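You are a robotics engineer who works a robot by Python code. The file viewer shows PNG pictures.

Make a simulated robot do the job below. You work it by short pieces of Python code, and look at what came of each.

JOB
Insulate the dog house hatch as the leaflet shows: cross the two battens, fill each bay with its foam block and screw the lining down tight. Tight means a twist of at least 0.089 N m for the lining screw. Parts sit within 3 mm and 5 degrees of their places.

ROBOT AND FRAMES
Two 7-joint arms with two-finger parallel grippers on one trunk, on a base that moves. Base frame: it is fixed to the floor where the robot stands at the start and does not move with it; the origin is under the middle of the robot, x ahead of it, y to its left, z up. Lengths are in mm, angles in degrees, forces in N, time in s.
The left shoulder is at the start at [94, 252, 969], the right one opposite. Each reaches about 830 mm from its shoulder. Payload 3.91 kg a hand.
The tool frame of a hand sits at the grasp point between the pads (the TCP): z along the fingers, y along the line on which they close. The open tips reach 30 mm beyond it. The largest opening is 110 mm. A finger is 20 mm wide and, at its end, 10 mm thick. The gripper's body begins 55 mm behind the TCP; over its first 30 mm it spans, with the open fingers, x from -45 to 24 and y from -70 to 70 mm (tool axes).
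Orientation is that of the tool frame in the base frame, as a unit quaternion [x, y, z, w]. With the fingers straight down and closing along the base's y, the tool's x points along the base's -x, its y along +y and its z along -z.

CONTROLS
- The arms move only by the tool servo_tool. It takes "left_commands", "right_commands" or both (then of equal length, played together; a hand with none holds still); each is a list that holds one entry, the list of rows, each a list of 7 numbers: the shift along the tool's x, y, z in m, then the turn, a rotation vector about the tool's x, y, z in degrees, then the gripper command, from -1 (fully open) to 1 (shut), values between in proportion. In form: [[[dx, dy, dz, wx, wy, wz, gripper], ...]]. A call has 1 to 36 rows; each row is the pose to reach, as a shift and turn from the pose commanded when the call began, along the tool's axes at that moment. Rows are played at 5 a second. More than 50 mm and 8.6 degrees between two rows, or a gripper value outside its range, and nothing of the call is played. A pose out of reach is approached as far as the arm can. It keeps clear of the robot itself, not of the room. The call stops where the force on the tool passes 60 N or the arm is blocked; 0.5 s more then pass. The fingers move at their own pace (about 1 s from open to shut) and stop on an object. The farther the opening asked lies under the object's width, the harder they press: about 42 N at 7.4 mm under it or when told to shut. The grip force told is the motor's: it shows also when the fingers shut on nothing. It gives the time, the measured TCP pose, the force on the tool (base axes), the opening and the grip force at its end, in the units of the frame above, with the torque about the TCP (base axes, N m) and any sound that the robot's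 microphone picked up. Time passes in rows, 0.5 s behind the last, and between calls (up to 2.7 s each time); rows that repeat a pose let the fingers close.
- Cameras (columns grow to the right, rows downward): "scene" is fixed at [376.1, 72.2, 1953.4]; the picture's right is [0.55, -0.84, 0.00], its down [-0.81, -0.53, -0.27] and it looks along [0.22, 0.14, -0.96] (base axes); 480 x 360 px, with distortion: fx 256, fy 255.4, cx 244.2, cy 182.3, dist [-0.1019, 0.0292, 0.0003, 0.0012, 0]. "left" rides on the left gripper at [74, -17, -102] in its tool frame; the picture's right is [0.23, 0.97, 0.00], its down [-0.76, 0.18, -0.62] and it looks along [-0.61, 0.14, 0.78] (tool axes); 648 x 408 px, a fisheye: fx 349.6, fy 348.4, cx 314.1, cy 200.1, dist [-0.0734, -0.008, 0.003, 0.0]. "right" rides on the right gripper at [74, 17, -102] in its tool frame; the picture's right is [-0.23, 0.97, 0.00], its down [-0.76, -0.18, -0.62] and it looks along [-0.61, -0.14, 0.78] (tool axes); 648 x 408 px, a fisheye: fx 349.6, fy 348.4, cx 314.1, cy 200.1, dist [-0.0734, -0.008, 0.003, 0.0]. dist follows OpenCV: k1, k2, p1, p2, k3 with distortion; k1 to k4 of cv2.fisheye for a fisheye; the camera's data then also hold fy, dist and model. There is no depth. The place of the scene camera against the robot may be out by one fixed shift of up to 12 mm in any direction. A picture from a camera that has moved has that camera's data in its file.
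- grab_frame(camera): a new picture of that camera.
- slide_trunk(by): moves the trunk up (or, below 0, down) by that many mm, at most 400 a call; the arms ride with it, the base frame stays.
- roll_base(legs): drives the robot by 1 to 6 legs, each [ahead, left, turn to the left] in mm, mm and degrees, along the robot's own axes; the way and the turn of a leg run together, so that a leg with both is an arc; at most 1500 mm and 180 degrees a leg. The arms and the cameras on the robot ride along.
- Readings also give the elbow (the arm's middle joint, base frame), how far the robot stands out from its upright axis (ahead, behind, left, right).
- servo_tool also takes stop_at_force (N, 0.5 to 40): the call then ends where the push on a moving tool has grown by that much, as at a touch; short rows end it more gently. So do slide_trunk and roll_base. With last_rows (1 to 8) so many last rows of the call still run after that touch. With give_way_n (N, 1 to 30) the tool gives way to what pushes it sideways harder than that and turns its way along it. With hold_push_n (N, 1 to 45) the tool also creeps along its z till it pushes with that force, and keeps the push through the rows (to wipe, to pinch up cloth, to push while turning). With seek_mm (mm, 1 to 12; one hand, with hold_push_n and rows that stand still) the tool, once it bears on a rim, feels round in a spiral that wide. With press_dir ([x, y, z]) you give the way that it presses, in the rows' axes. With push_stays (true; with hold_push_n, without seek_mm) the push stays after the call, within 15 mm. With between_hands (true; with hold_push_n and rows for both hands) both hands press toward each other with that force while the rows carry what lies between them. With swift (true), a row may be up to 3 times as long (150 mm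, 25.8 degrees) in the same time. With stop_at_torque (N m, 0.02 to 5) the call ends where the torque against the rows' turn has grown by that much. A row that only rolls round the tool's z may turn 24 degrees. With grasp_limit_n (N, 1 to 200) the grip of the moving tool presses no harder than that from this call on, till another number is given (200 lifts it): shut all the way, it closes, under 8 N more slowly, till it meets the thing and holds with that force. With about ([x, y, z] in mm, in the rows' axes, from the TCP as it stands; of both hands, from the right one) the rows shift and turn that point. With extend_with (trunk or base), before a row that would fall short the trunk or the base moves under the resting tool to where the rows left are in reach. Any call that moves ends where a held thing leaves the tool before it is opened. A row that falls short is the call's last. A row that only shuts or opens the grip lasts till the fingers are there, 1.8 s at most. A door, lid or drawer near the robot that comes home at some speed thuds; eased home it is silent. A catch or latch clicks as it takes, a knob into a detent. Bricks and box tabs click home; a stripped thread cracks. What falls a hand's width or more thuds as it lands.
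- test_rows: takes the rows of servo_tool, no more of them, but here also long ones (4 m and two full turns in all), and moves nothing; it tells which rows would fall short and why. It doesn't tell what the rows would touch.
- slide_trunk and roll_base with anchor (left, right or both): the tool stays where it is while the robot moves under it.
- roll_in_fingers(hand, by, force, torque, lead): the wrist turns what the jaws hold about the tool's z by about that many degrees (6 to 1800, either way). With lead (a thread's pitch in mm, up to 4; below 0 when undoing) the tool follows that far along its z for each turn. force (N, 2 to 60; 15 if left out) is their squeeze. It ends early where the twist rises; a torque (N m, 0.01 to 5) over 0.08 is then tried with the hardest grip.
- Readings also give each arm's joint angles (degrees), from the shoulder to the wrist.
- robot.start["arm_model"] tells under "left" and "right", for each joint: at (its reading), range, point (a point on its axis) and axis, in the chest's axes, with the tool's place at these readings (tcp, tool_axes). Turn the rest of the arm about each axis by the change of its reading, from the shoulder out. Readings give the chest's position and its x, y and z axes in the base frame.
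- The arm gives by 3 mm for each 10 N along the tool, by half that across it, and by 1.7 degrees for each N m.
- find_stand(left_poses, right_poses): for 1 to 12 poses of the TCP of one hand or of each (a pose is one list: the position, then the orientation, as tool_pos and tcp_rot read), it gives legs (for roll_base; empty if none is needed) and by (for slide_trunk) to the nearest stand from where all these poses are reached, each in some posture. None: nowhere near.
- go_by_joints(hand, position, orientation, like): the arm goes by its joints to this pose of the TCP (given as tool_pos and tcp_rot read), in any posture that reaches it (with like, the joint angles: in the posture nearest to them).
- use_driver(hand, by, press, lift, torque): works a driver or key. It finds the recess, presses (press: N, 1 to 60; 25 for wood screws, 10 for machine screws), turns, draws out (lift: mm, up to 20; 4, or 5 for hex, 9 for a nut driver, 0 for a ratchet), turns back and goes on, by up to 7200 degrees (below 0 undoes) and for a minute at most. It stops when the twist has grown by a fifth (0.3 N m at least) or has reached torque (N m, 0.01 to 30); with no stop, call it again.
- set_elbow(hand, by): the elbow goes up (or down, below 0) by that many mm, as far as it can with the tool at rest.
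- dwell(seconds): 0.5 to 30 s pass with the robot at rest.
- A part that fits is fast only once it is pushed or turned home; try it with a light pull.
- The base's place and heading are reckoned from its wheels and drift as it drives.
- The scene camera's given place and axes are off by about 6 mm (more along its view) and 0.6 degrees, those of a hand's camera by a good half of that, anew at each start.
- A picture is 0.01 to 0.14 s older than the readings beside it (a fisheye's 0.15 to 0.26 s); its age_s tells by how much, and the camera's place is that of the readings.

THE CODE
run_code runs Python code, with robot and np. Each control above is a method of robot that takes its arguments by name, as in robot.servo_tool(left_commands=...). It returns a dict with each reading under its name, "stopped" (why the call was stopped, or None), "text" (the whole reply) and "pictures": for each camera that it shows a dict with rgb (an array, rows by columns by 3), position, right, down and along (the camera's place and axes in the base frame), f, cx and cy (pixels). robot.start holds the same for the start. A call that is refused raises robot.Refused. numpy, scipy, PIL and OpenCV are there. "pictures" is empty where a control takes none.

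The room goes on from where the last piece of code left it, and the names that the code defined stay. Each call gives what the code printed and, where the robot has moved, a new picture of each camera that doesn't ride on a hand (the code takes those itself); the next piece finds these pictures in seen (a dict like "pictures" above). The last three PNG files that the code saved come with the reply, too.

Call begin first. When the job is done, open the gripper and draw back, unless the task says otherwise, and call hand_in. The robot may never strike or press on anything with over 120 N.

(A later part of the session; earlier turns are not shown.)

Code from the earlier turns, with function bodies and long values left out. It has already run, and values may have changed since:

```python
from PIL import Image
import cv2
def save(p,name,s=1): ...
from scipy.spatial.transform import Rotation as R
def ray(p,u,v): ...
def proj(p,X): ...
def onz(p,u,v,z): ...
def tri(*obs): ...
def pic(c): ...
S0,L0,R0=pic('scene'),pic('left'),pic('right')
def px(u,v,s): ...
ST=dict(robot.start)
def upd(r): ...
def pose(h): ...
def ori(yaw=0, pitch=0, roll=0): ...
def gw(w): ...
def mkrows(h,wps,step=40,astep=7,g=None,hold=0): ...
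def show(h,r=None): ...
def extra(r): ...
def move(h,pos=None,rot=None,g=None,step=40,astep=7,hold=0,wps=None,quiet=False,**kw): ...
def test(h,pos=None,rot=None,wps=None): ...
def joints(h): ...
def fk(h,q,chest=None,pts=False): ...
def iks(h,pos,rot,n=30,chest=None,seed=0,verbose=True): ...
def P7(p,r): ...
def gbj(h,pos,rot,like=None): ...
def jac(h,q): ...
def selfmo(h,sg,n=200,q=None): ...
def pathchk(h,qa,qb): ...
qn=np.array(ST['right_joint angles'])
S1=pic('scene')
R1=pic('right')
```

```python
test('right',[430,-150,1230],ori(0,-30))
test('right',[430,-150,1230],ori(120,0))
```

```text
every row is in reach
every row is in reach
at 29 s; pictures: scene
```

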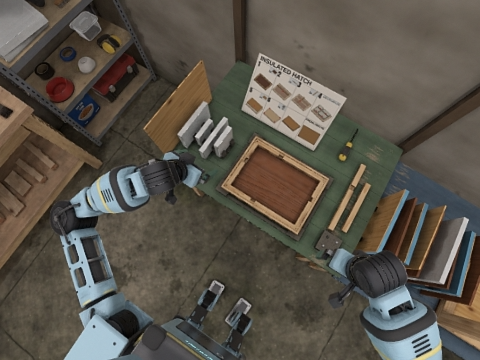

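```python
move('right',[430,-150,1230],ori(120,0))
R2=pic('right');save(R2,'r.png',2)
```

```text
right t 33.7 pos [ 428.8 -149.7 1230.1] ypr [119.7  -0.2   0. ] F [-0.4, -0.4, 0.5] M [0.0, 0.02, 0.02] w 109.9 gf 0.2 stop None
   > right joints allow a turn about the tool's z of: [250.0, -120.0]
at 34 s; pictures: scene, r.png
```

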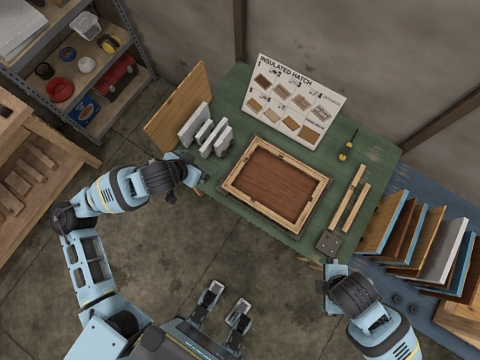

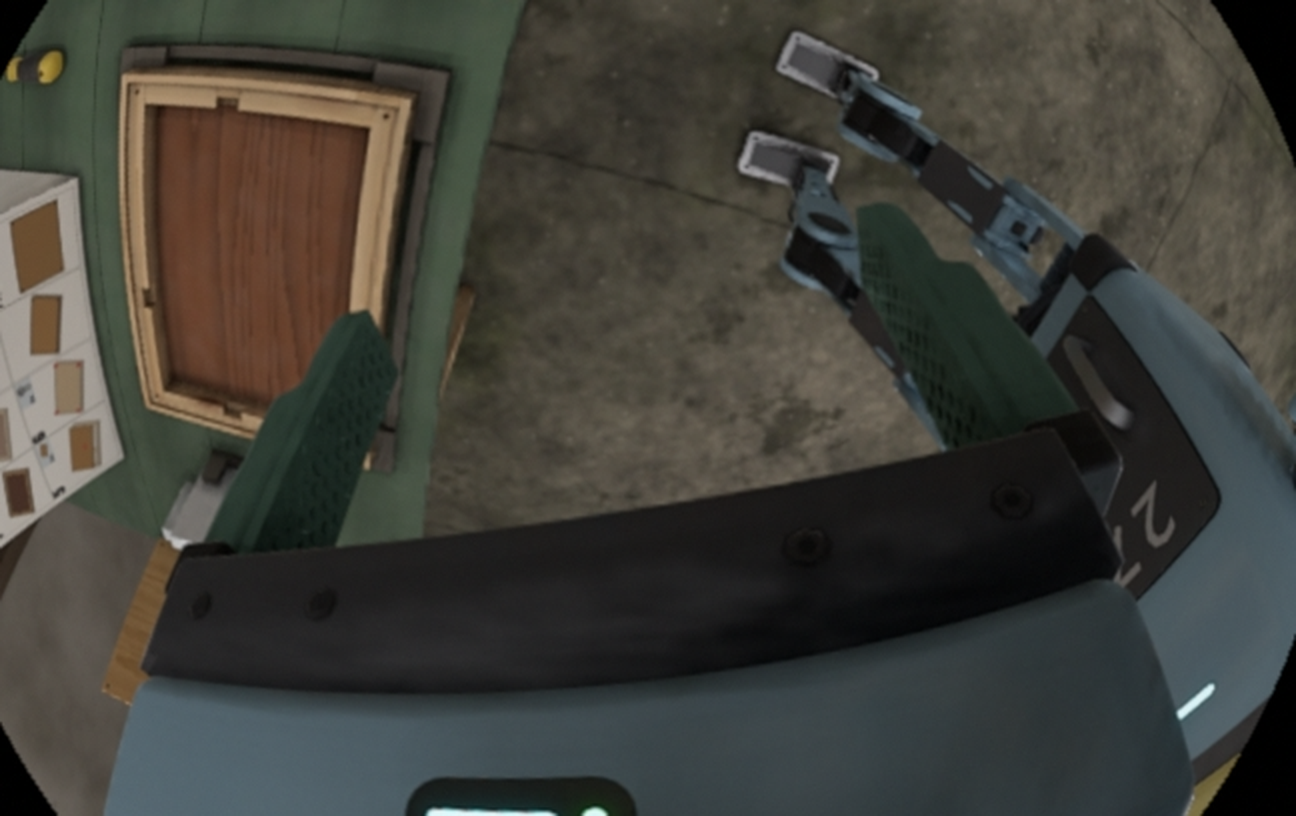

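```python
move('right',[470,-200,1250],ori(0,10))
move('left',[480,180,1280],ori(0,20))
joints('left');joints('right')
r=upd(robot.roll_base(legs=[[230,110,0]]));print(r['text'])
```

```text
right t 37.7 pos [ 469.8 -199.2 1250.2] ypr [-0.1 10.1 -0.1] F [-0.1, 0.3, -0.4] M [0.01, -0.03, 0.03] w 109.9 gf 0.1 stop None
   > right joints allow a turn about the tool's z of: [120.0, -230.0]
left t 39.1 pos [ 477.7  179.  1281.6] ypr [-0.1 19.9  0.4] F [0.8, -0.2, 0.4] M [-0.07, -0.02, -0.02] w 110.3 gf 0.0 stop None
   > left joints allow a turn about the tool's z of: [230.0, -110.0]
left [118.8, 37.2, -75.3, 100.1, 90.3, -103.7, 62.6] elbow [287.4, 429.7, 1337.4] chest [-1.9, 1.0, 1248.6] trunk [-498.0, 16.0] base [-0.4, 0.3, 0.2]
right [130.4, 40.1, -96.1, 98.5, 105.5, -94.2, 58.0] elbow [258.2, -442.6, 1375.2] chest [-1.9, 1.0, 1248.6] trunk [-498.0, 16.0] base [-0.4, 0.3, 0.2]
t: 41.5
left_tool_pos: [706.3, 290.8, 1281.4]
left_tcp_rot: [0.0, 0.985, 0.002, 0.173]
left_wrist_force: [0.7, 0.0, -0.7]
left_moment: [0.02, -0.05, -0.01]
left_width: 110.3
left_finger_force: 0.1
left_joint angles: [118.7, 37.3, -75.2, 100.3, 90.3, -103.6, 62.6]
left_elbow: [513.4, 544.0, 1335.2]
right_tool_pos: [696.6, -88.1, 1248.5]
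right_tcp_rot: [-0.001, 0.996, 0.0, 0.085]
right_wrist_force: [0.0, -0.8, -0.5]
right_moment: [-0.02, -0.01, -0.02]
right_width: 109.9
right_finger_force: 0.1
right_joint angles: [130.3, 40.1, -96.1, 98.4, 105.4, -94.2, 58.0]
right_elbow: [488.0, -330.7, 1374.8]
trunk travel left (down, up): [-497.0, 17.0]
robot x, y, heading: [228.0, 115.2, -0.1]
stands out: [503.0, 280.0, 503.0, 514.0]
chest position: [225.9, 110.8, 1247.7]
chest axes: [[0.9807, 0.0002, -0.1956], [-0.0002, 1.0, 0.0002], [0.1956, -0.0002, 0.9807]]
at 42 s; pictures: scene
```

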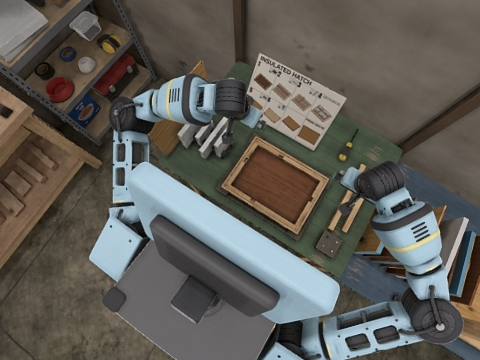

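```python
r=upd(robot.slide_trunk(by=-100));joints('left');joints('right');print(ST['chest axes'])
move('left',[790,270,1090],ori(0,20));joints('left')
L1=pic('left')
Image.fromarray(L1['rgb']).rotate(180).resize((1296,816),Image.LANCZOS).save('l.png')
```

```text
left [125.9, 36.5, -59.8, 108.6, 89.0, -115.2, 69.5] elbow [572.1, 540.5, 1199.2] chest [273.4, 112.5, 1144.3] trunk [-397.0, 117.0] base [228.1, 115.3, -0.1]
right [124.0, 40.0, -62.6, 107.5, 96.3, -115.2, 68.3] elbow [561.1, -333.3, 1185.7] chest [273.4, 112.5, 1144.3] trunk [-397.0, 117.0] base [228.1, 115.3, -0.1]
[[0.8925, 0.0002, -0.451], [-0.0002, 1.0, 0.0], [0.451, 0.0001, 0.8925]]
left t 44.6 pos [ 789.8  269.7 1088.6] ypr [-0.2 20.1  0.3] F [0.0, -0.5, 1.0] M [-0.03, 0.01, 0.01] w 110.3 gf 0.0 stop None
   > left joints allow a turn about the tool's z of: [230.0, -110.0]
left [124.0, 34.3, -77.7, 98.8, 80.3, -96.7, 62.8] elbow [579.5, 524.7, 1182.1] chest [273.8, 111.8, 1147.7] trunk [-397.0, 117.0] base [228.2, 115.3, -0.1]
at 45 s; pictures: scene, l.png
```

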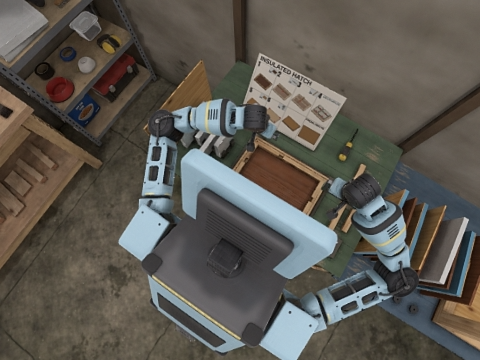

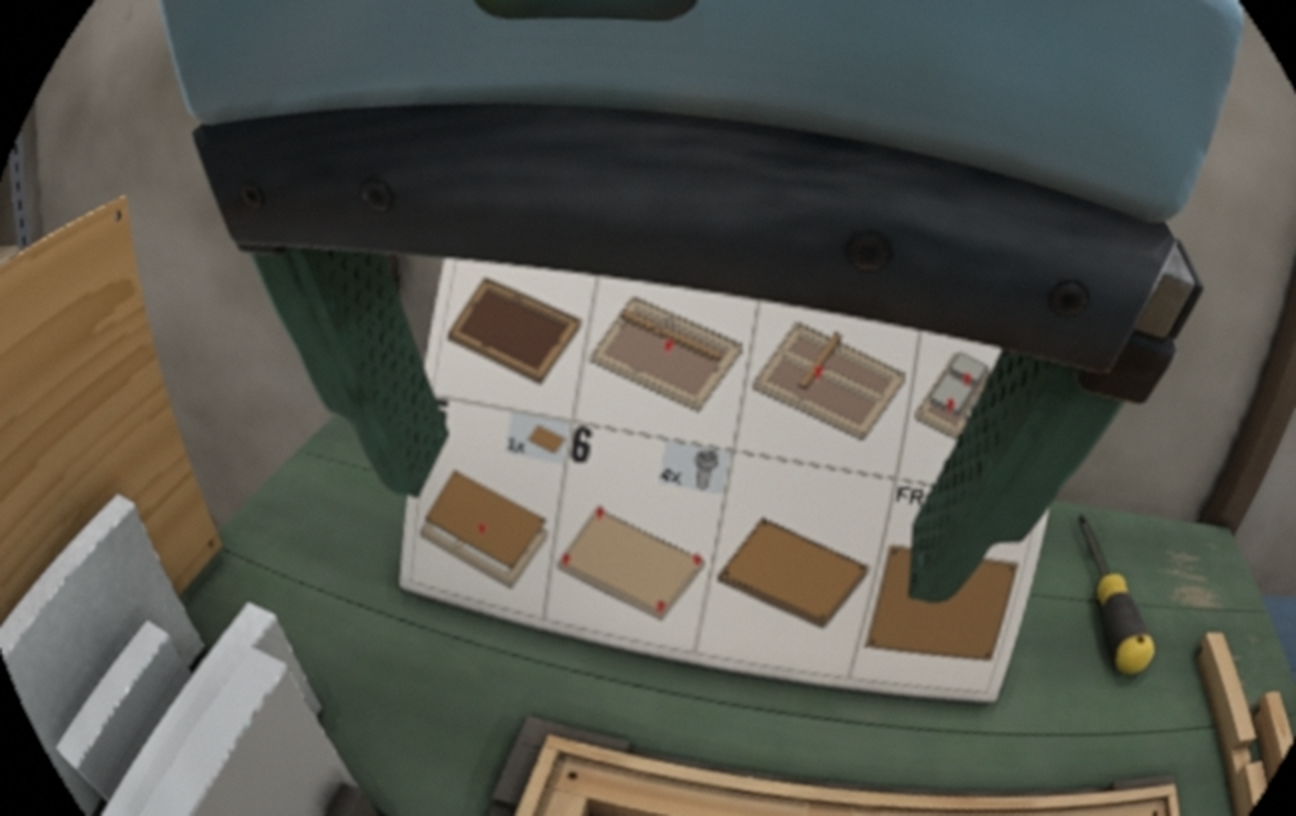

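```python
def rect(p,O,U,V,w,h,s=2):
    # plane picture: O top-left, U to the right, V down, w x h mm, s px per mm
    uu,vv=np.meshgrid((np.arange(int(w*s))+.5)/s,(np.arange(int(h*s))+.5)/s)
    X=np.array(O,float)+uu[...,None]*np.array(U,float)+vv[...,None]*np.array(V,float)
    m=proj(p,X).astype(np.float32)
    return cv2.remap(p['rgb'],m[...,0],m[...,1],cv2.INTER_CUBIC)
def up(p,name,s=2): Image.fromarray(p['rgb']).rotate(180).resize((648*s,408*s),Image.LANCZOS).save(name)
move('left',[890,300,1060],ori(0,38));joints('left')
La=pic('left');up(La,'a.png')
move('left',[890,130,1060],ori(0,38));joints('left')
Lb=pic('left');up(Lb,'b.png')
```

```text
left t 45.6 pos [ 889.5  300.7 1060.3] ypr [ 0.3 38.2 -0.1] F [-0.5, -0.6, -0.3] M [0.01, -0.03, 0.01] w 110.3 gf 0.1 stop None
   > left joints allow a turn about the tool's z of: [230.0, -180.0]
left [119.2, 35.8, -81.2, 91.5, 60.8, -78.5, 56.5] elbow [577.1, 532.5, 1157.1] chest [274.1, 113.2, 1144.3] trunk [-402.0, 113.0] base [228.2, 115.3, -0.1]
left t 47.1 pos [ 891.4  131.2 1057.9] ypr [-0.3 37.8  0.1] F [-0.2, -0.1, -0.2] M [0.02, -0.03, -0.02] w 110.3 gf 0.1 stop None
   > left joints allow a turn about the tool's z of: [240.0, -150.0]
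left [119.5, 10.5, -83.0, 76.1, 56.8, -82.1, 65.6] elbow [622.4, 395.0, 1162.3] chest [273.7, 112.1, 1150.8] trunk [-402.0, 113.0] base [228.1, 115.2, -0.1]
at 47 s; pictures: scene, a.png, b.png
```

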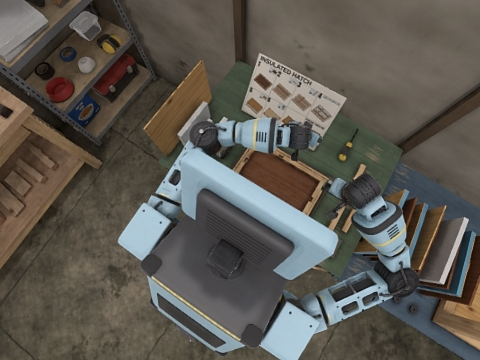

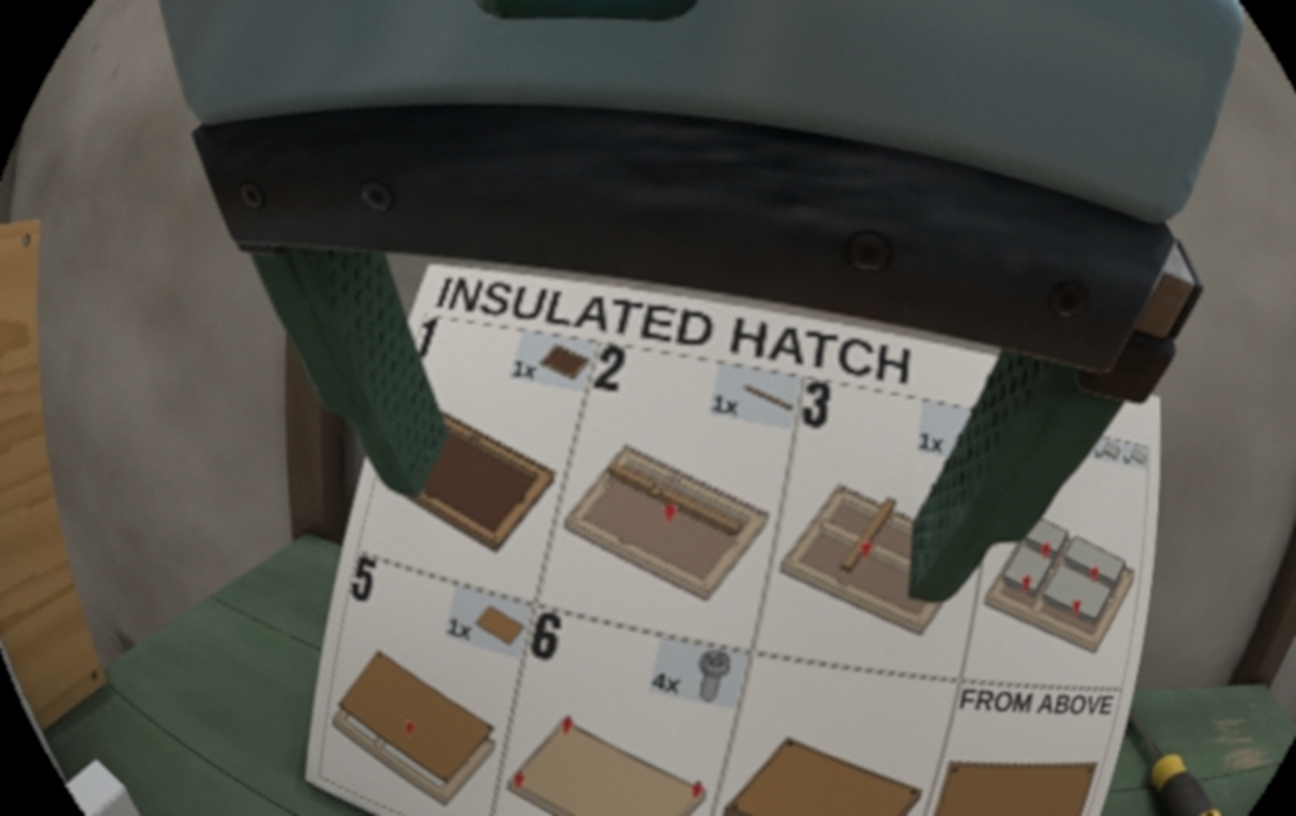

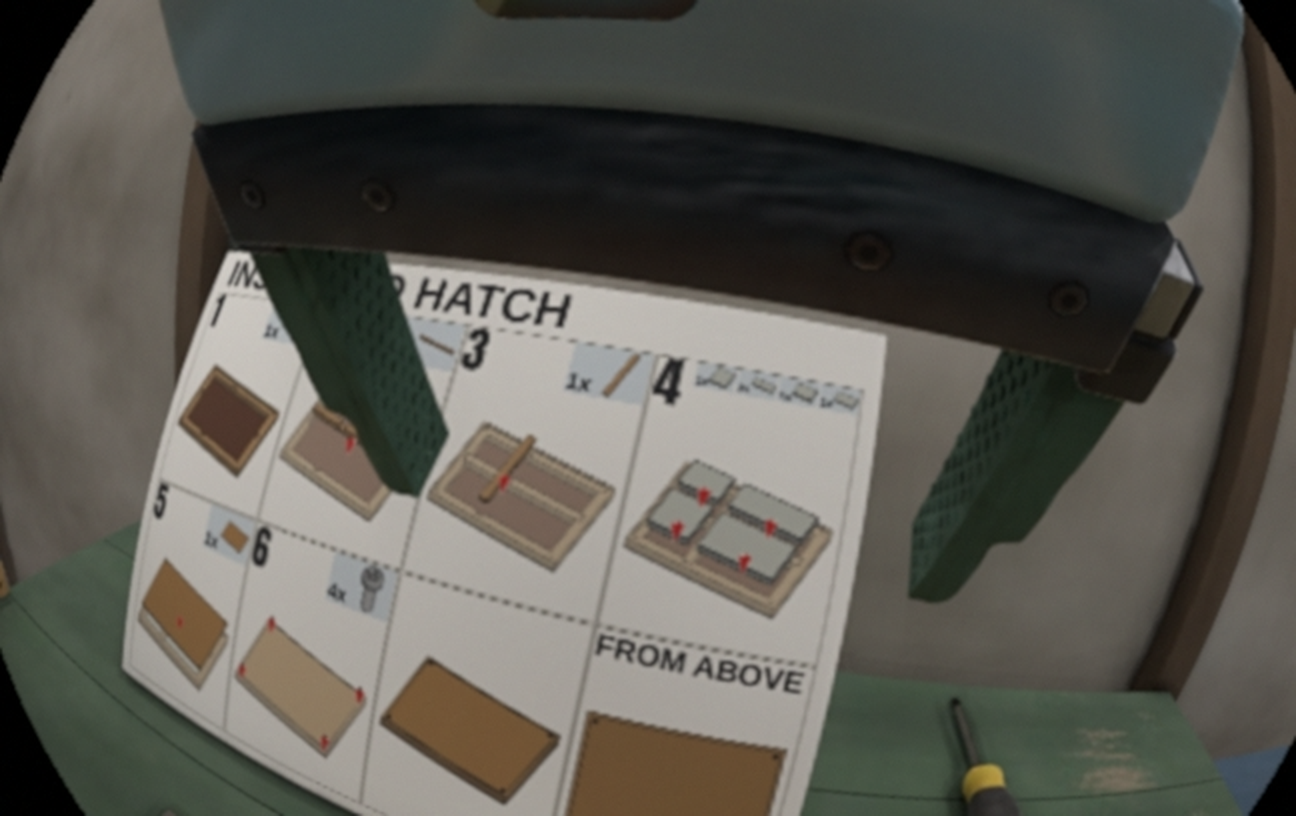

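```python
from PIL import ImageDraw
def ortho(p,z,x0,x1,y0,y1,s=3,name=None,grid=20,marks=()):
    im=rect(p,[x1,y1,z],[0,-1,0],[-1,0,0],y1-y0,x1-x0,s)
    if name is None: return im
    I=Image.fromarray(im);d=ImageDraw.Draw(I)
    for x in np.arange(np.ceil(x0/grid)*grid,x1,grid):
        v=(x1-x)*s;d.line([0,v,8,v],fill=(255,255,0));d.text((10,v-5),str(int(x)),fill=(255,255,0))
    for y in np.arange(np.ceil(y0/grid)*grid,y1,grid):
        u=(y1-y)*s;d.line([u,0,u,8],fill=(255,255,0));d.text((u-9,10),str(int(y)),fill=(255,255,0))
    for m in marks:
        u,v=(y1-m[1])*s,(x1-m[0])*s;d.line([u-6,v,u+6,v],fill=(0,255,255));d.line([u,v-6,u,v+6],fill=(0,255,255))
    I.save(name);return I
PICS={}
def snap(h,name):
    p=pic(h);p['hand']=h;p['tp'],p['tr']=pose(h);p['w']=ST[h+'_width'];PICS[name]=p;return p
test('left',[640,125,1060],ori(0,0))
move('left',[640,125,1060],ori(0,0));joints('left')
p=snap('left','l1');up(p,'a.png');ortho(p,822,530,900,-120,370,2.6,'b.png')
```

```text
every row is in reach
left t 49.1 pos [ 638.7  123.6 1059.9] ypr [ 0.2  0.1 -0.1] F [0.0, -1.0, -0.4] M [0.0, 0.0, -0.01] w 110.3 gf 0.1 stop None
   > left joints allow a turn about the tool's z of: [260.0, -80.0]
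left [127.2, 16.0, -80.9, 105.3, 102.7, -98.6, 91.3] elbow [612.2, 430.0, 1195.6] chest [276.1, 111.9, 1143.1] trunk [-402.0, 113.0] base [228.1, 115.3, -0.1]
at 49 s; pictures: scene, a.png, b.png
```

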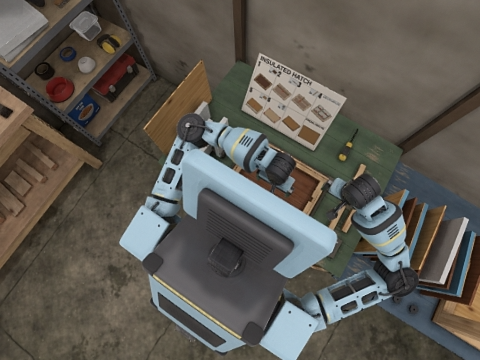

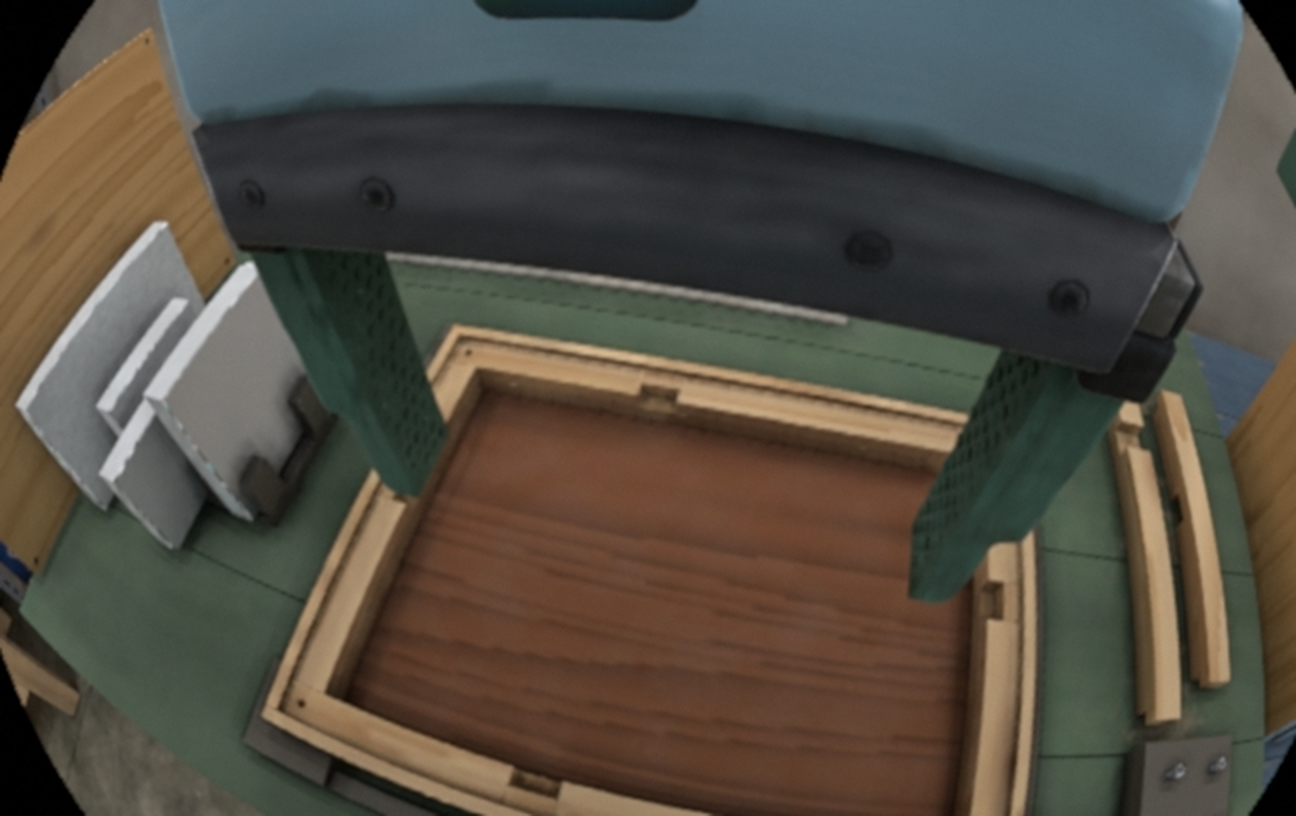

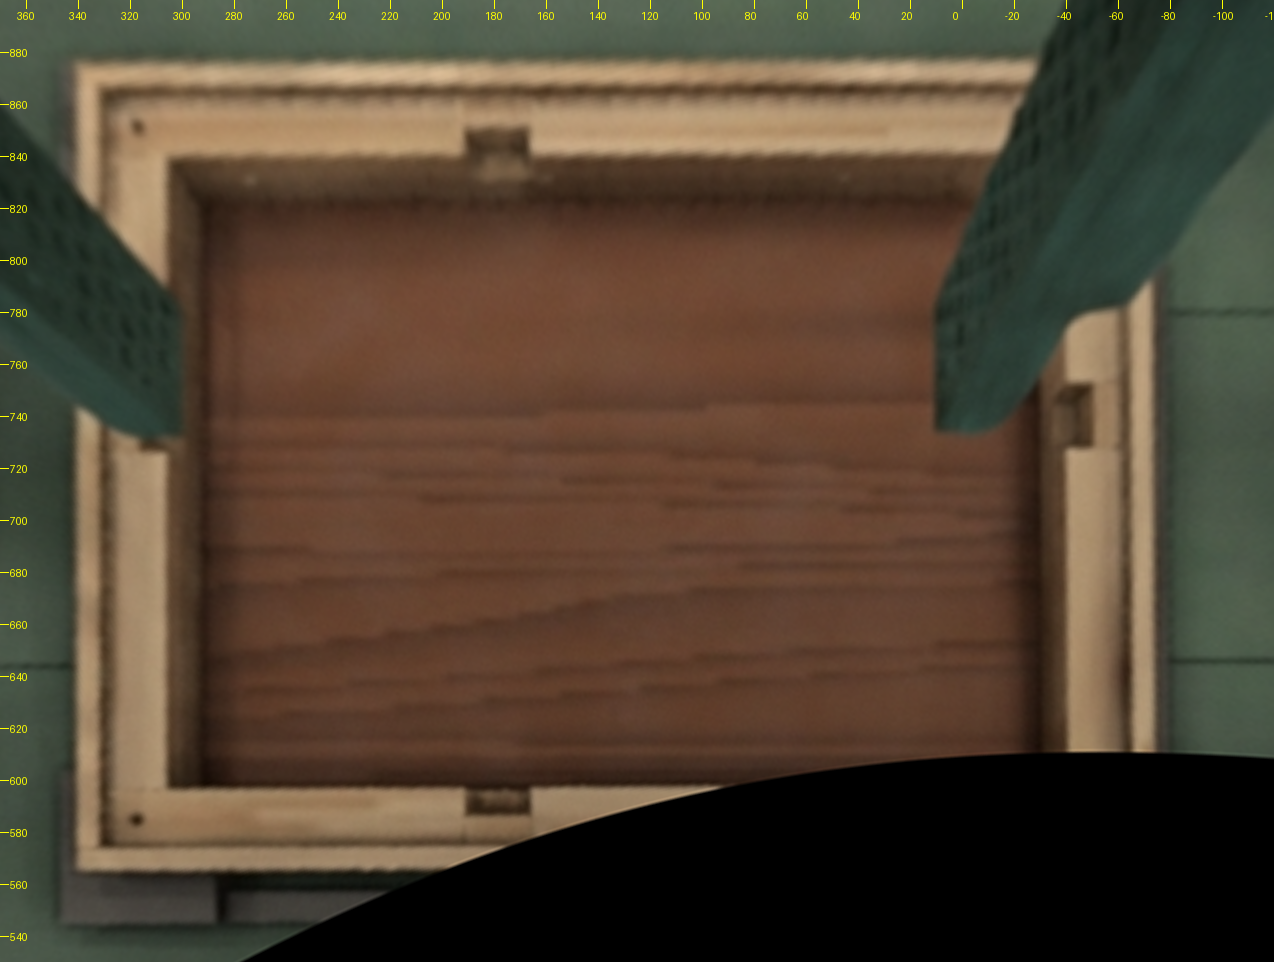

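```python
move('right',[680,-230,1150],ori(0,10),quiet=True);joints('right')
for i,(ps,o) in enumerate([([720,220,960],ori(0,0)),([560,220,960],ori(0,0)),([720,230,1000],ori(-80,0)),([720,120,960],ori(-90,0)),([790,150,1020],ori(-160,0)),([680,130,1020],ori(-60,0)),([680,130,1020],ori(50,0))]):
    move('left',ps,o,hold=1);joints('left');snap('left','lc%d'%i)
def sheet(ims,name,cols=2):
    h,w=ims[0].shape[:2];rows=(len(ims)+cols-1)//cols;S=np.zeros((rows*h,cols*w,3),np.uint8)
    for i,im in enumerate(ims): S[i//cols*h:i//cols*h+h,i%cols*w:i%cols*w+w]=im
    Image.fromarray(S).save(name)
sheet([ortho(PICS[k],822,540,900,-100,360,1) for k in ['l1']+['lc%d'%i for i in range(7)]],'a.png',3)
```

```text
right [134.4, 64.0, -75.4, 109.9, 101.2, -108.9, 48.5] elbow [453.9, -425.8, 1196.2] chest [274.5, 112.2, 1144.6] trunk [-402.0, 113.0] base [228.1, 115.3, -0.1]
left t 51.9 pos [720.3 220.4 962.2] ypr [-0.2  0.  -0.1] F [-0.1, 0.7, -0.1] M [-0.01, 0.01, 0.0] w 110.3 gf 0.1 stop None
   > left joints allow a turn about the tool's z of: [240.0, -100.0]
left [116.1, 29.4, -87.8, 100.9, 90.1, -91.9, 71.2] elbow [594.4, 501.2, 1139.0] chest [272.5, 111.4, 1148.9] trunk [-402.0, 113.0] base [228.1, 115.3, -0.1]
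left t 53.3 pos [559.6 219.1 959.3] ypr [0.3 0.2 0.2] F [0.1, 0.1, -0.3] M [0.06, -0.03, 0.01] w 110.3 gf 0.0 stop None
   > left joints allow a turn about the tool's z of: [270.0, -70.0]
left [116.1, 34.0, -87.2, 134.2, 91.3, -92.5, 100.5] elbow [582.4, 523.8, 1136.9] chest [272.0, 112.8, 1147.2] trunk [-402.0, 113.0] base [228.1, 115.3, -0.1]
left t 56.3 pos [721.2 229.7 998.8] ypr [-80.4  -0.3  -0.4] F [-0.3, 0.2, -0.4] M [-0.02, -0.04, -0.01] w 110.3 gf 0.1 stop None
   > left joints allow a turn about the tool's z of: [160.0, -180.0]
left [118.1, 30.4, -84.3, 100.8, 93.0, -96.4, -9.7] elbow [592.6, 507.4, 1151.8] chest [272.6, 112.1, 1150.7] trunk [-402.0, 113.0] base [228.1, 115.3, -0.1]
left t 57.5 pos [720.3 119.5 961.1] ypr [-90.    0.2   0. ] F [-0.2, 0.4, -0.3] M [0.0, 0.04, 0.0] w 110.3 gf 0.1 stop None
   > left joints allow a turn about the tool's z of: [150.0, -180.0]
left [116.0, 13.3, -86.9, 90.4, 89.4, -92.7, -13.0] elbow [621.4, 412.7, 1136.5] chest [274.5, 112.3, 1146.3] trunk [-402.0, 113.0] base [228.1, 115.4, -0.1]
left t 60.3 pos [ 788.3  150.3 1018.1] ypr [-159.8    0.1    0.3] F [0.1, -0.8, 0.0] M [-0.03, 0.02, 0.02] w 110.3 gf 0.0 stop None
   > left joints allow a turn about the tool's z of: [70.0, -270.0]
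left [120.5, 12.4, -83.6, 74.5, 91.8, -97.7, -97.3] elbow [621.6, 405.0, 1164.6] chest [272.9, 112.0, 1147.5] trunk [-402.0, 113.0] base [228.1, 115.3, -0.1]
left t 63.9 pos [ 681.5  129.9 1021.5] ypr [-60.   -0.1   0.4] F [0.6, -0.5, 0.3] M [0.01, -0.01, -0.01] w 110.3 gf 0.2 stop None
   > left joints allow a turn about the tool's z of: [190.0, -150.0]
left [123.0, 16.3, -84.9, 99.4, 96.9, -96.0, 23.7] elbow [617.8, 426.4, 1176.3] chest [274.5, 112.0, 1147.7] trunk [-402.0, 113.0] base [228.1, 115.3, -0.1]
left t 67.7 pos [ 679.9  128.7 1020.3] ypr [49.9  0.   0.4] F [-0.1, 1.3, 0.0] M [-0.02, 0.0, 0.03] w 110.3 gf 0.1 stop None
   > left joints allow a turn about the tool's z of: [300.0, -40.0]
left [127.7, 16.5, -90.8, 99.4, 101.1, -90.9, 132.7] elbow [611.0, 431.8, 1200.2] chest [274.3, 112.0, 1147.9] trunk [-402.0, 113.0] base [228.1, 115.3, -0.1]
at 68 s; pictures: scene, a.png
```

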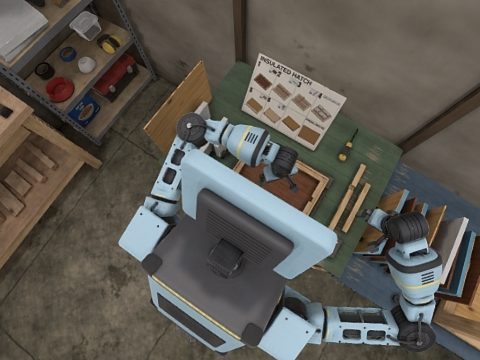

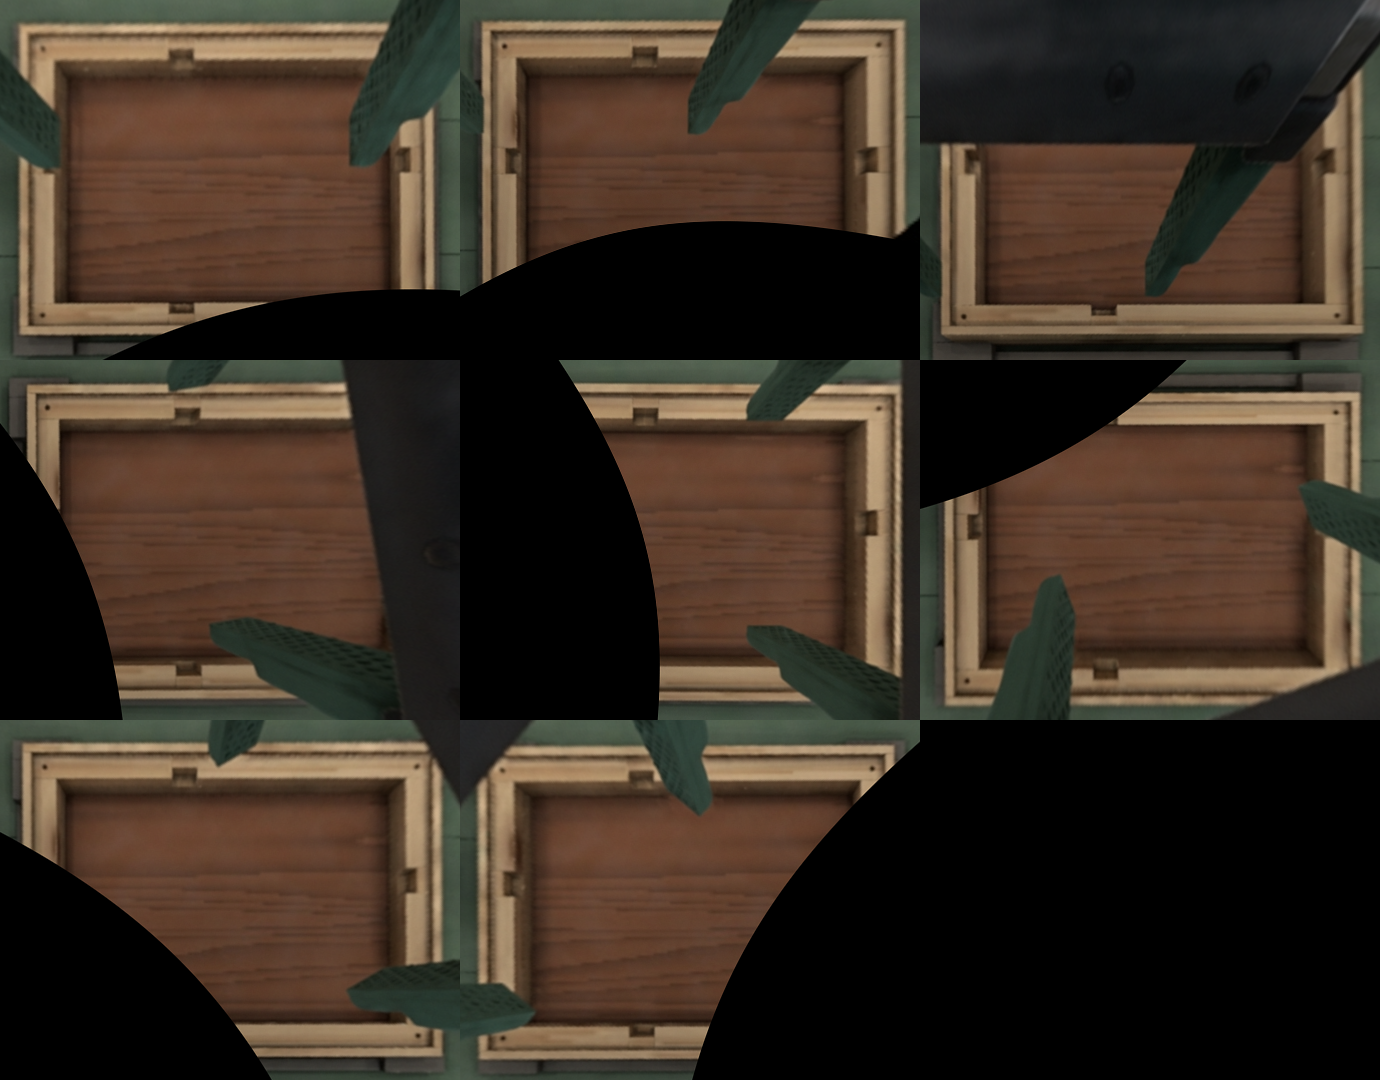

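```python
move('left',[660,380,1200],ori(0,15));joints('left')
for i,(ps,o) in enumerate([([640,60,1060],ori(0,0)),([720,30,960],ori(0,0)),([560,30,960],ori(0,0)),([720,10,1000],ori(80,0)),([720,120,960],ori(90,0)),([790,100,1020],ori(160,0)),([680,110,1020],ori(60,0)),([680,80,1020],ori(-50,0))]):
    move('right',ps,o,hold=1);joints('right');snap('right','rc%d'%i)
sheet([ortho(PICS[k],822,540,900,-100,360,1) for k in ['rc%d'%i for i in range(8)]],'a.png',3)
```

```text
left t 69.9 pos [ 659.4  382.4 1199.4] ypr [-0.1 14.9 -0.3] F [-0.7, -0.5, 0.5] M [0.02, 0.02, 0.01] w 110.3 gf 0.0 stop None
   > left joints allow a turn about the tool's z of: [230.0, -110.0]
left [142.1, 55.8, -75.9, 113.8, 105.7, -107.9, 61.3] elbow [474.2, 620.6, 1238.9] chest [272.4, 111.7, 1150.1] trunk [-402.0, 113.0] base [228.2, 115.3, -0.1]
right t 72.1 pos [ 638.6   58.9 1059.6] ypr [-0.   0.1  0.1] F [0.0, -0.8, 0.3] M [0.02, -0.02, -0.02] w 109.9 gf 0.0 stop None
   > right joints allow a turn about the tool's z of: [100.0, -260.0]
right [125.1, 23.3, -81.9, 110.4, 102.0, -97.9, 88.5] elbow [602.6, -244.3, 1199.6] chest [272.2, 111.1, 1154.7] trunk [-402.0, 113.0] base [228.1, 115.2, -0.1]
right t 73.6 pos [722.2  32.2 961.7] ypr [ 0.2  0.2 -0.3] F [0.3, -0.3, 0.2] M [0.01, 0.01, 0.03] w 109.9 gf 0.0 stop None
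   > right joints allow a turn about the tool's z of: [100.0, -240.0]
right [115.6, 25.1, -89.0, 98.4, 89.6, -91.2, 73.1] elbow [603.3, -254.6, 1145.1] chest [271.5, 111.7, 1154.9] trunk [-408.0, 106.0] base [228.1, 115.3, -0.1]
right t 75.1 pos [558.5  29.3 958. ] ypr [0.1 0.  0.1] F [0.5, 0.1, 0.5] M [0.0, 0.0, 0.0] w 109.9 gf 0.1 stop None
   > right joints allow a turn about the tool's z of: [70.0, -270.0]
right [115.1, 29.5, -88.4, 131.8, 90.2, -91.2, 102.0] elbow [592.7, -278.0, 1142.1] chest [272.4, 111.8, 1154.3] trunk [-408.0, 106.0] base [228.1, 115.3, -0.1]
right t 77.8 pos [ 720.6    9.3 1000.5] ypr [80.2 -0.   0.5] F [-0.4, -0.4, 0.2] M [-0.01, 0.0, 0.02] w 109.9 gf 0.2 stop None
   > right joints allow a turn about the tool's z of: [180.0, -160.0]
right [117.6, 28.4, -84.5, 99.8, 93.1, -96.0, -8.4] elbow [598.3, -271.2, 1154.9] chest [272.3, 111.9, 1154.7] trunk [-408.0, 106.0] base [228.1, 115.3, -0.1]
right t 79.0 pos [720.3 118.9 959.4] ypr [89.7  0.  -0.3] F [-0.4, -0.6, 0.5] M [0.0, 0.02, 0.02] w 109.9 gf 0.0 stop None
   > right joints allow a turn about the tool's z of: [180.0, -160.0]
right [114.9, 11.0, -87.6, 88.4, 88.5, -92.1, -12.2] elbow [621.7, -176.8, 1135.6] chest [272.9, 111.1, 1152.4] trunk [-408.0, 106.0] base [228.1, 115.2, -0.1]
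right t 81.6 pos [ 790.4  100.5 1021. ] ypr [160.2   0.2   0. ] F [0.4, 0.2, 0.1] M [0.03, -0.02, 0.03] w 109.9 gf 0.0 stop None
   > right joints allow a turn about the tool's z of: [270.0, -70.0]
right [120.0, 7.6, -84.4, 69.5, 91.7, -97.3, -97.9] elbow [623.1, -152.5, 1169.8] chest [271.9, 111.4, 1153.7] trunk [-408.0, 106.0] base [228.1, 115.3, -0.1]
right t 85.1 pos [ 680.1  109.6 1020. ] ypr [59.7  0.4  0. ] F [-0.3, -0.3, 0.3] M [0.01, -0.01, 0.02] w 109.9 gf 0.0 stop None
   > right joints allow a turn about the tool's z of: [150.0, -190.0]
right [121.5, 14.1, -85.7, 97.9, 95.9, -94.6, 24.4] elbow [617.9, -191.7, 1181.1] chest [270.9, 112.4, 1154.8] trunk [-408.0, 106.0] base [228.1, 115.3, -0.1]
right t 88.7 pos [ 680.2   82.6 1019.5] ypr [-50.2   0.2  -0.4] F [-0.8, -0.5, 0.1] M [0.01, 0.01, 0.03] w 109.9 gf 0.1 stop None
   > right joints allow a turn about the tool's z of: [40.0, -300.0]
right [123.8, 18.6, -89.8, 100.9, 98.3, -91.7, 132.5] elbow [608.4, -216.7, 1198.0] chest [269.8, 112.9, 1158.9] trunk [-408.0, 106.0] base [228.1, 115.3, -0.1]
at 89 s; pictures: scene, a.png
```

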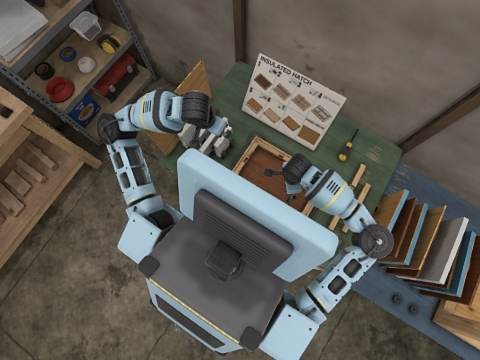

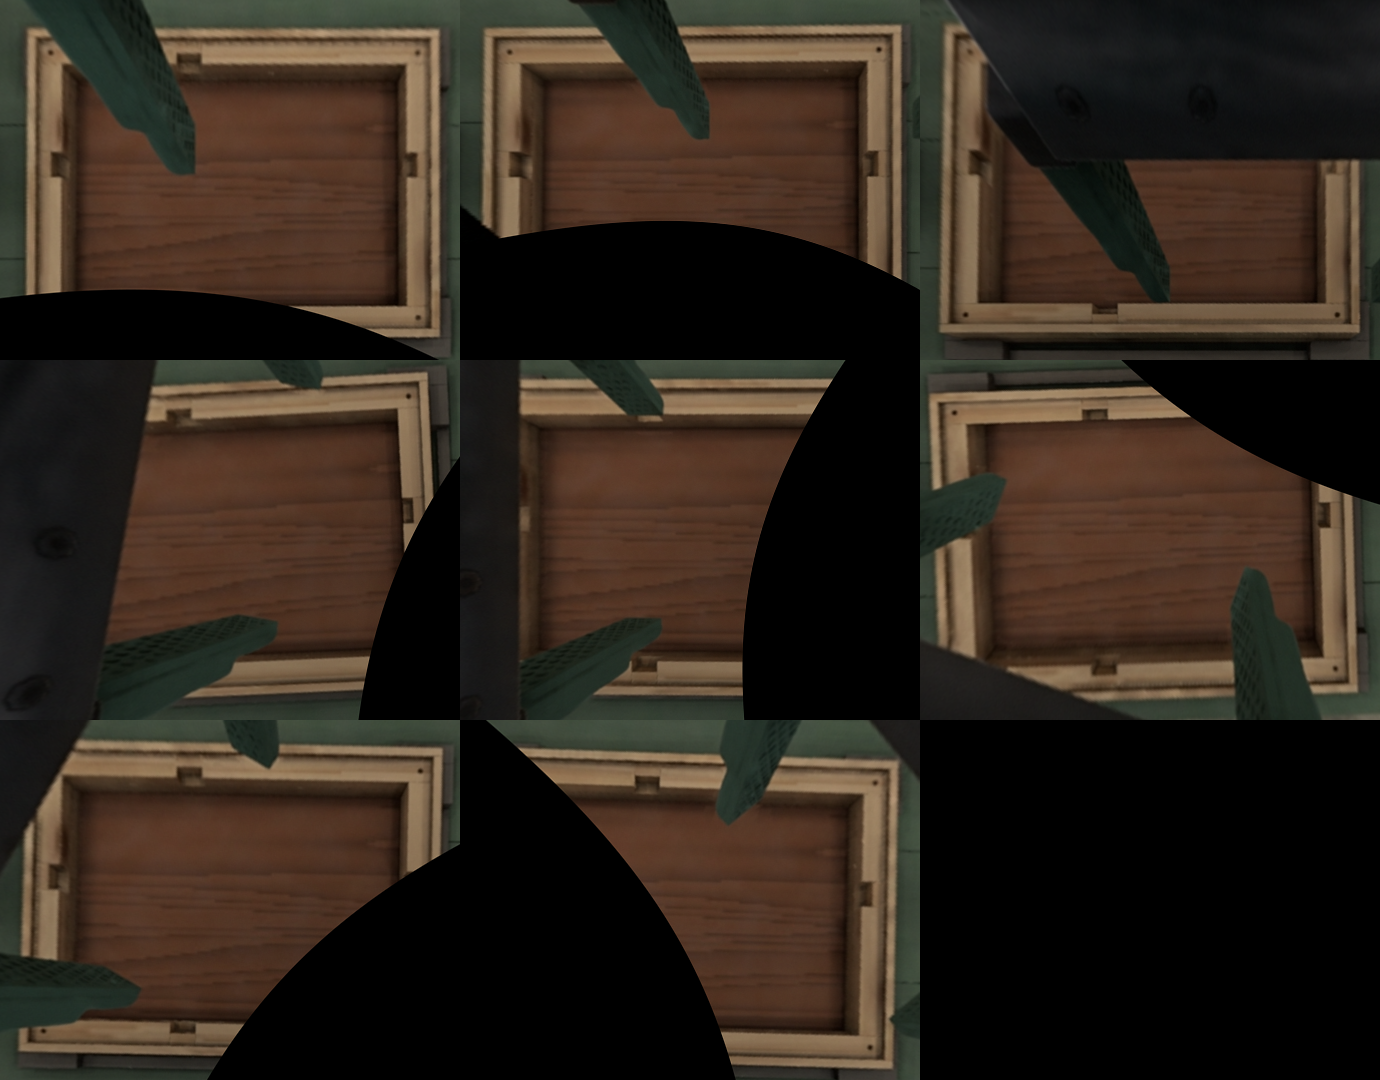

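```python
def rest(s=0.6): return upd(robot.dwell(seconds=s))
move('right',[720,10,1000],ori(30,0),hold=1)
ims=[]
for i in range(3):
    p=snap('right','t%d'%i);ims.append(ortho(p,822,540,900,-100,360,1));print(p['position'],p['along'],p['right'],p['age_s'])
    rest();show('right')
sheet(ims,'a.png',3)
```

```text
right t 91.4 pos [ 719.4    9.1 1000.5] ypr [30.3  0.3  0.2] F [0.0, -0.2, 0.1] M [0.01, 0.01, 0.0] w 109.9 gf 0.1 stop None
   > right joints allow a turn about the tool's z of: [130.0, -210.0]
[ 648.1  -14.1 1101.9] [ 0.6   0.19 -0.78] [-0.3   0.95  0.  ] 0.237
right t 92.0 pos [ 719.1    9.6 1000.6] ypr [30.1  0.3  0.1] F [0.4, 0.1, 0.5] M [-0.01, 0.0, 0.0] w 109.9 gf 0.0 stop None
[ 647.6  -13.5 1102.6] [ 0.6   0.18 -0.78] [-0.29  0.96  0.  ] 0.238
right t 92.6 pos [ 720.5    9.6 1000.1] ypr [30.   0.3  0.1] F [-0.2, 0.5, 0.3] M [0.04, -0.01, 0.02] w 109.9 gf 0.0 stop None
[ 647.6  -13.4 1102.6] [ 0.6   0.18 -0.78] [-0.29  0.96  0.  ] 0.239
right t 93.2 pos [ 720.5    9.6 1000.1] ypr [30.   0.3  0.1] F [0.1, -0.3, 0.1] M [0.01, -0.02, 0.03] w 109.9 gf 0.1 stop None
at 93 s; pictures: scene, a.png
```

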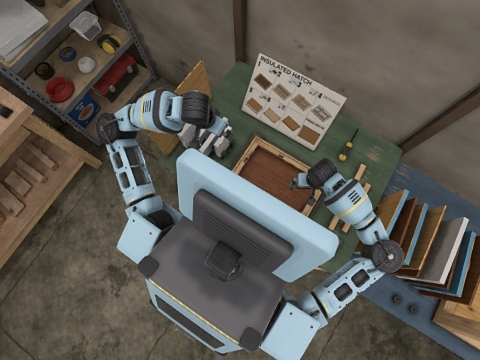

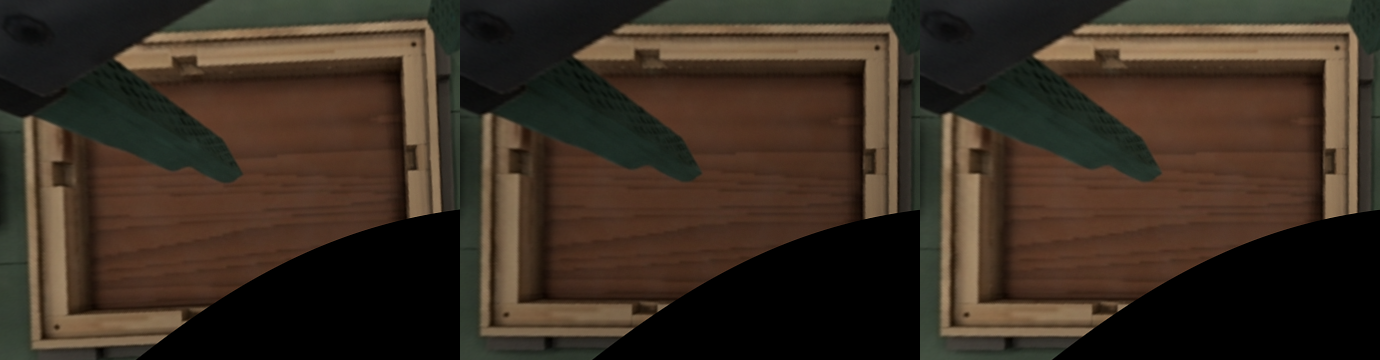

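```python
def snap(h,name,wait=0.7):
    if wait: rest(wait)
    p=pic(h);p['hand']=h;p['tp'],p['tr']=pose(h);p['w']=ST[h+'_width'];PICS[name]=p;return p
for i,(ps,o) in enumerate([([640,60,1060],ori(0,0)),([720,30,960],ori(0,0)),([560,30,960],ori(0,0)),([720,10,1000],ori(80,0)),([720,140,940],ori(90,0)),([790,100,1020],ori(160,0)),([680,110,1020],ori(60,0)),([680,80,1020],ori(-50,0)),([700,100,960],ori(0,25))]):
    move('right',ps,o,quiet=True);snap('right','rc%d'%i)
move('right',[680,-230,1150],ori(0,10),quiet=True);joints('right')
move('left',[660,200,1150],ori(0,5),quiet=True)
for i,(ps,o) in enumerate([([640,160,1060],ori(0,0)),([720,220,960],ori(0,0)),([560,220,960],ori(0,0)),([720,230,1000],ori(-80,0)),([720,110,940],ori(-90,0)),([790,150,1020],ori(-160,0)),([680,130,1020],ori(-60,0)),([680,130,1020],ori(50,0)),([700,150,960],ori(0,25))]):
    move('left',ps,o,quiet=True);snap('left','lc%d'%i)
joints('left')
sheet([ortho(PICS[k],822,540,900,-100,360,1) for k in ['rc%d'%i for i in range(9)]],'a.png',3)
sheet([ortho(PICS[k],822,540,900,-100,360,1) for k in ['lc%d'%i for i in range(9)]],'b.png',3)
for h in 'rl':
    for i in range(9):
        p=PICS[h+'c%d'%i];M=np.array([p['right'],p['down'],p['along']]).T
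        print(p['tr'].inv().apply(p['position']-p['tp']),(p['tr'].inv()*R.from_matrix(M)).as_rotvec(degrees=True))
```

```text
right [145.2, 65.1, -94.8, 110.8, 103.2, -100.0, 46.9] elbow [432.5, -426.6, 1242.0] chest [268.3, 112.3, 1165.5] trunk [-418.0, 97.0] base [228.1, 115.3, -0.1]
left [124.1, 19.1, -107.5, 114.5, 67.4, -76.2, 100.5] elbow [604.1, 444.3, 1219.0] chest [265.6, 112.4, 1176.1] trunk [-426.0, 88.0] base [228.1, 115.3, -0.1]
[  74.27   16.89 -100.88] [-27.38 -34.56  98.82]
[  72.99   18.11 -103.26] [-27.27 -34.5   98.88]
[  74.53   16.55 -101.13] [-27.32 -34.49  98.74]
[  74.17   17.47 -102.06] [-27.41 -34.47  98.7 ]
[  74.64   16.78 -102.44] [-27.51 -34.59  98.66]
[  74.44   15.6  -100.87] [-27.35 -34.54  98.73]
[  75.31   16.7  -102.8 ] [-27.53 -34.43  98.75]
[  74.95   17.16 -101.45] [-27.45 -34.62  98.8 ]
[  73.95   16.94 -101.51] [-27.34 -34.7   98.72]
[  75.16  -18.55 -101.08] [-32.5  -25.83  73.68]
[  74.07  -16.24 -100.67] [-32.46 -25.83  73.63]
[  73.66  -16.35 -101.58] [-32.45 -25.84  73.87]
[  73.55  -16.93 -101.07] [-32.31 -25.65  73.77]
[  74.54  -16.24 -101.37] [-32.54 -25.81  73.79]
[  75.6   -17.15 -100.88] [-32.4  -25.82  73.8 ]
[  72.52  -18.57 -102.61] [-32.64 -25.89  73.72]
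[  74.18  -16.06 -100.81] [-32.4  -25.8   73.79]
[  73.01  -16.88 -100.48] [-32.49 -25.72  73.72]
at 149 s; pictures: scene, a.png, b.png
```

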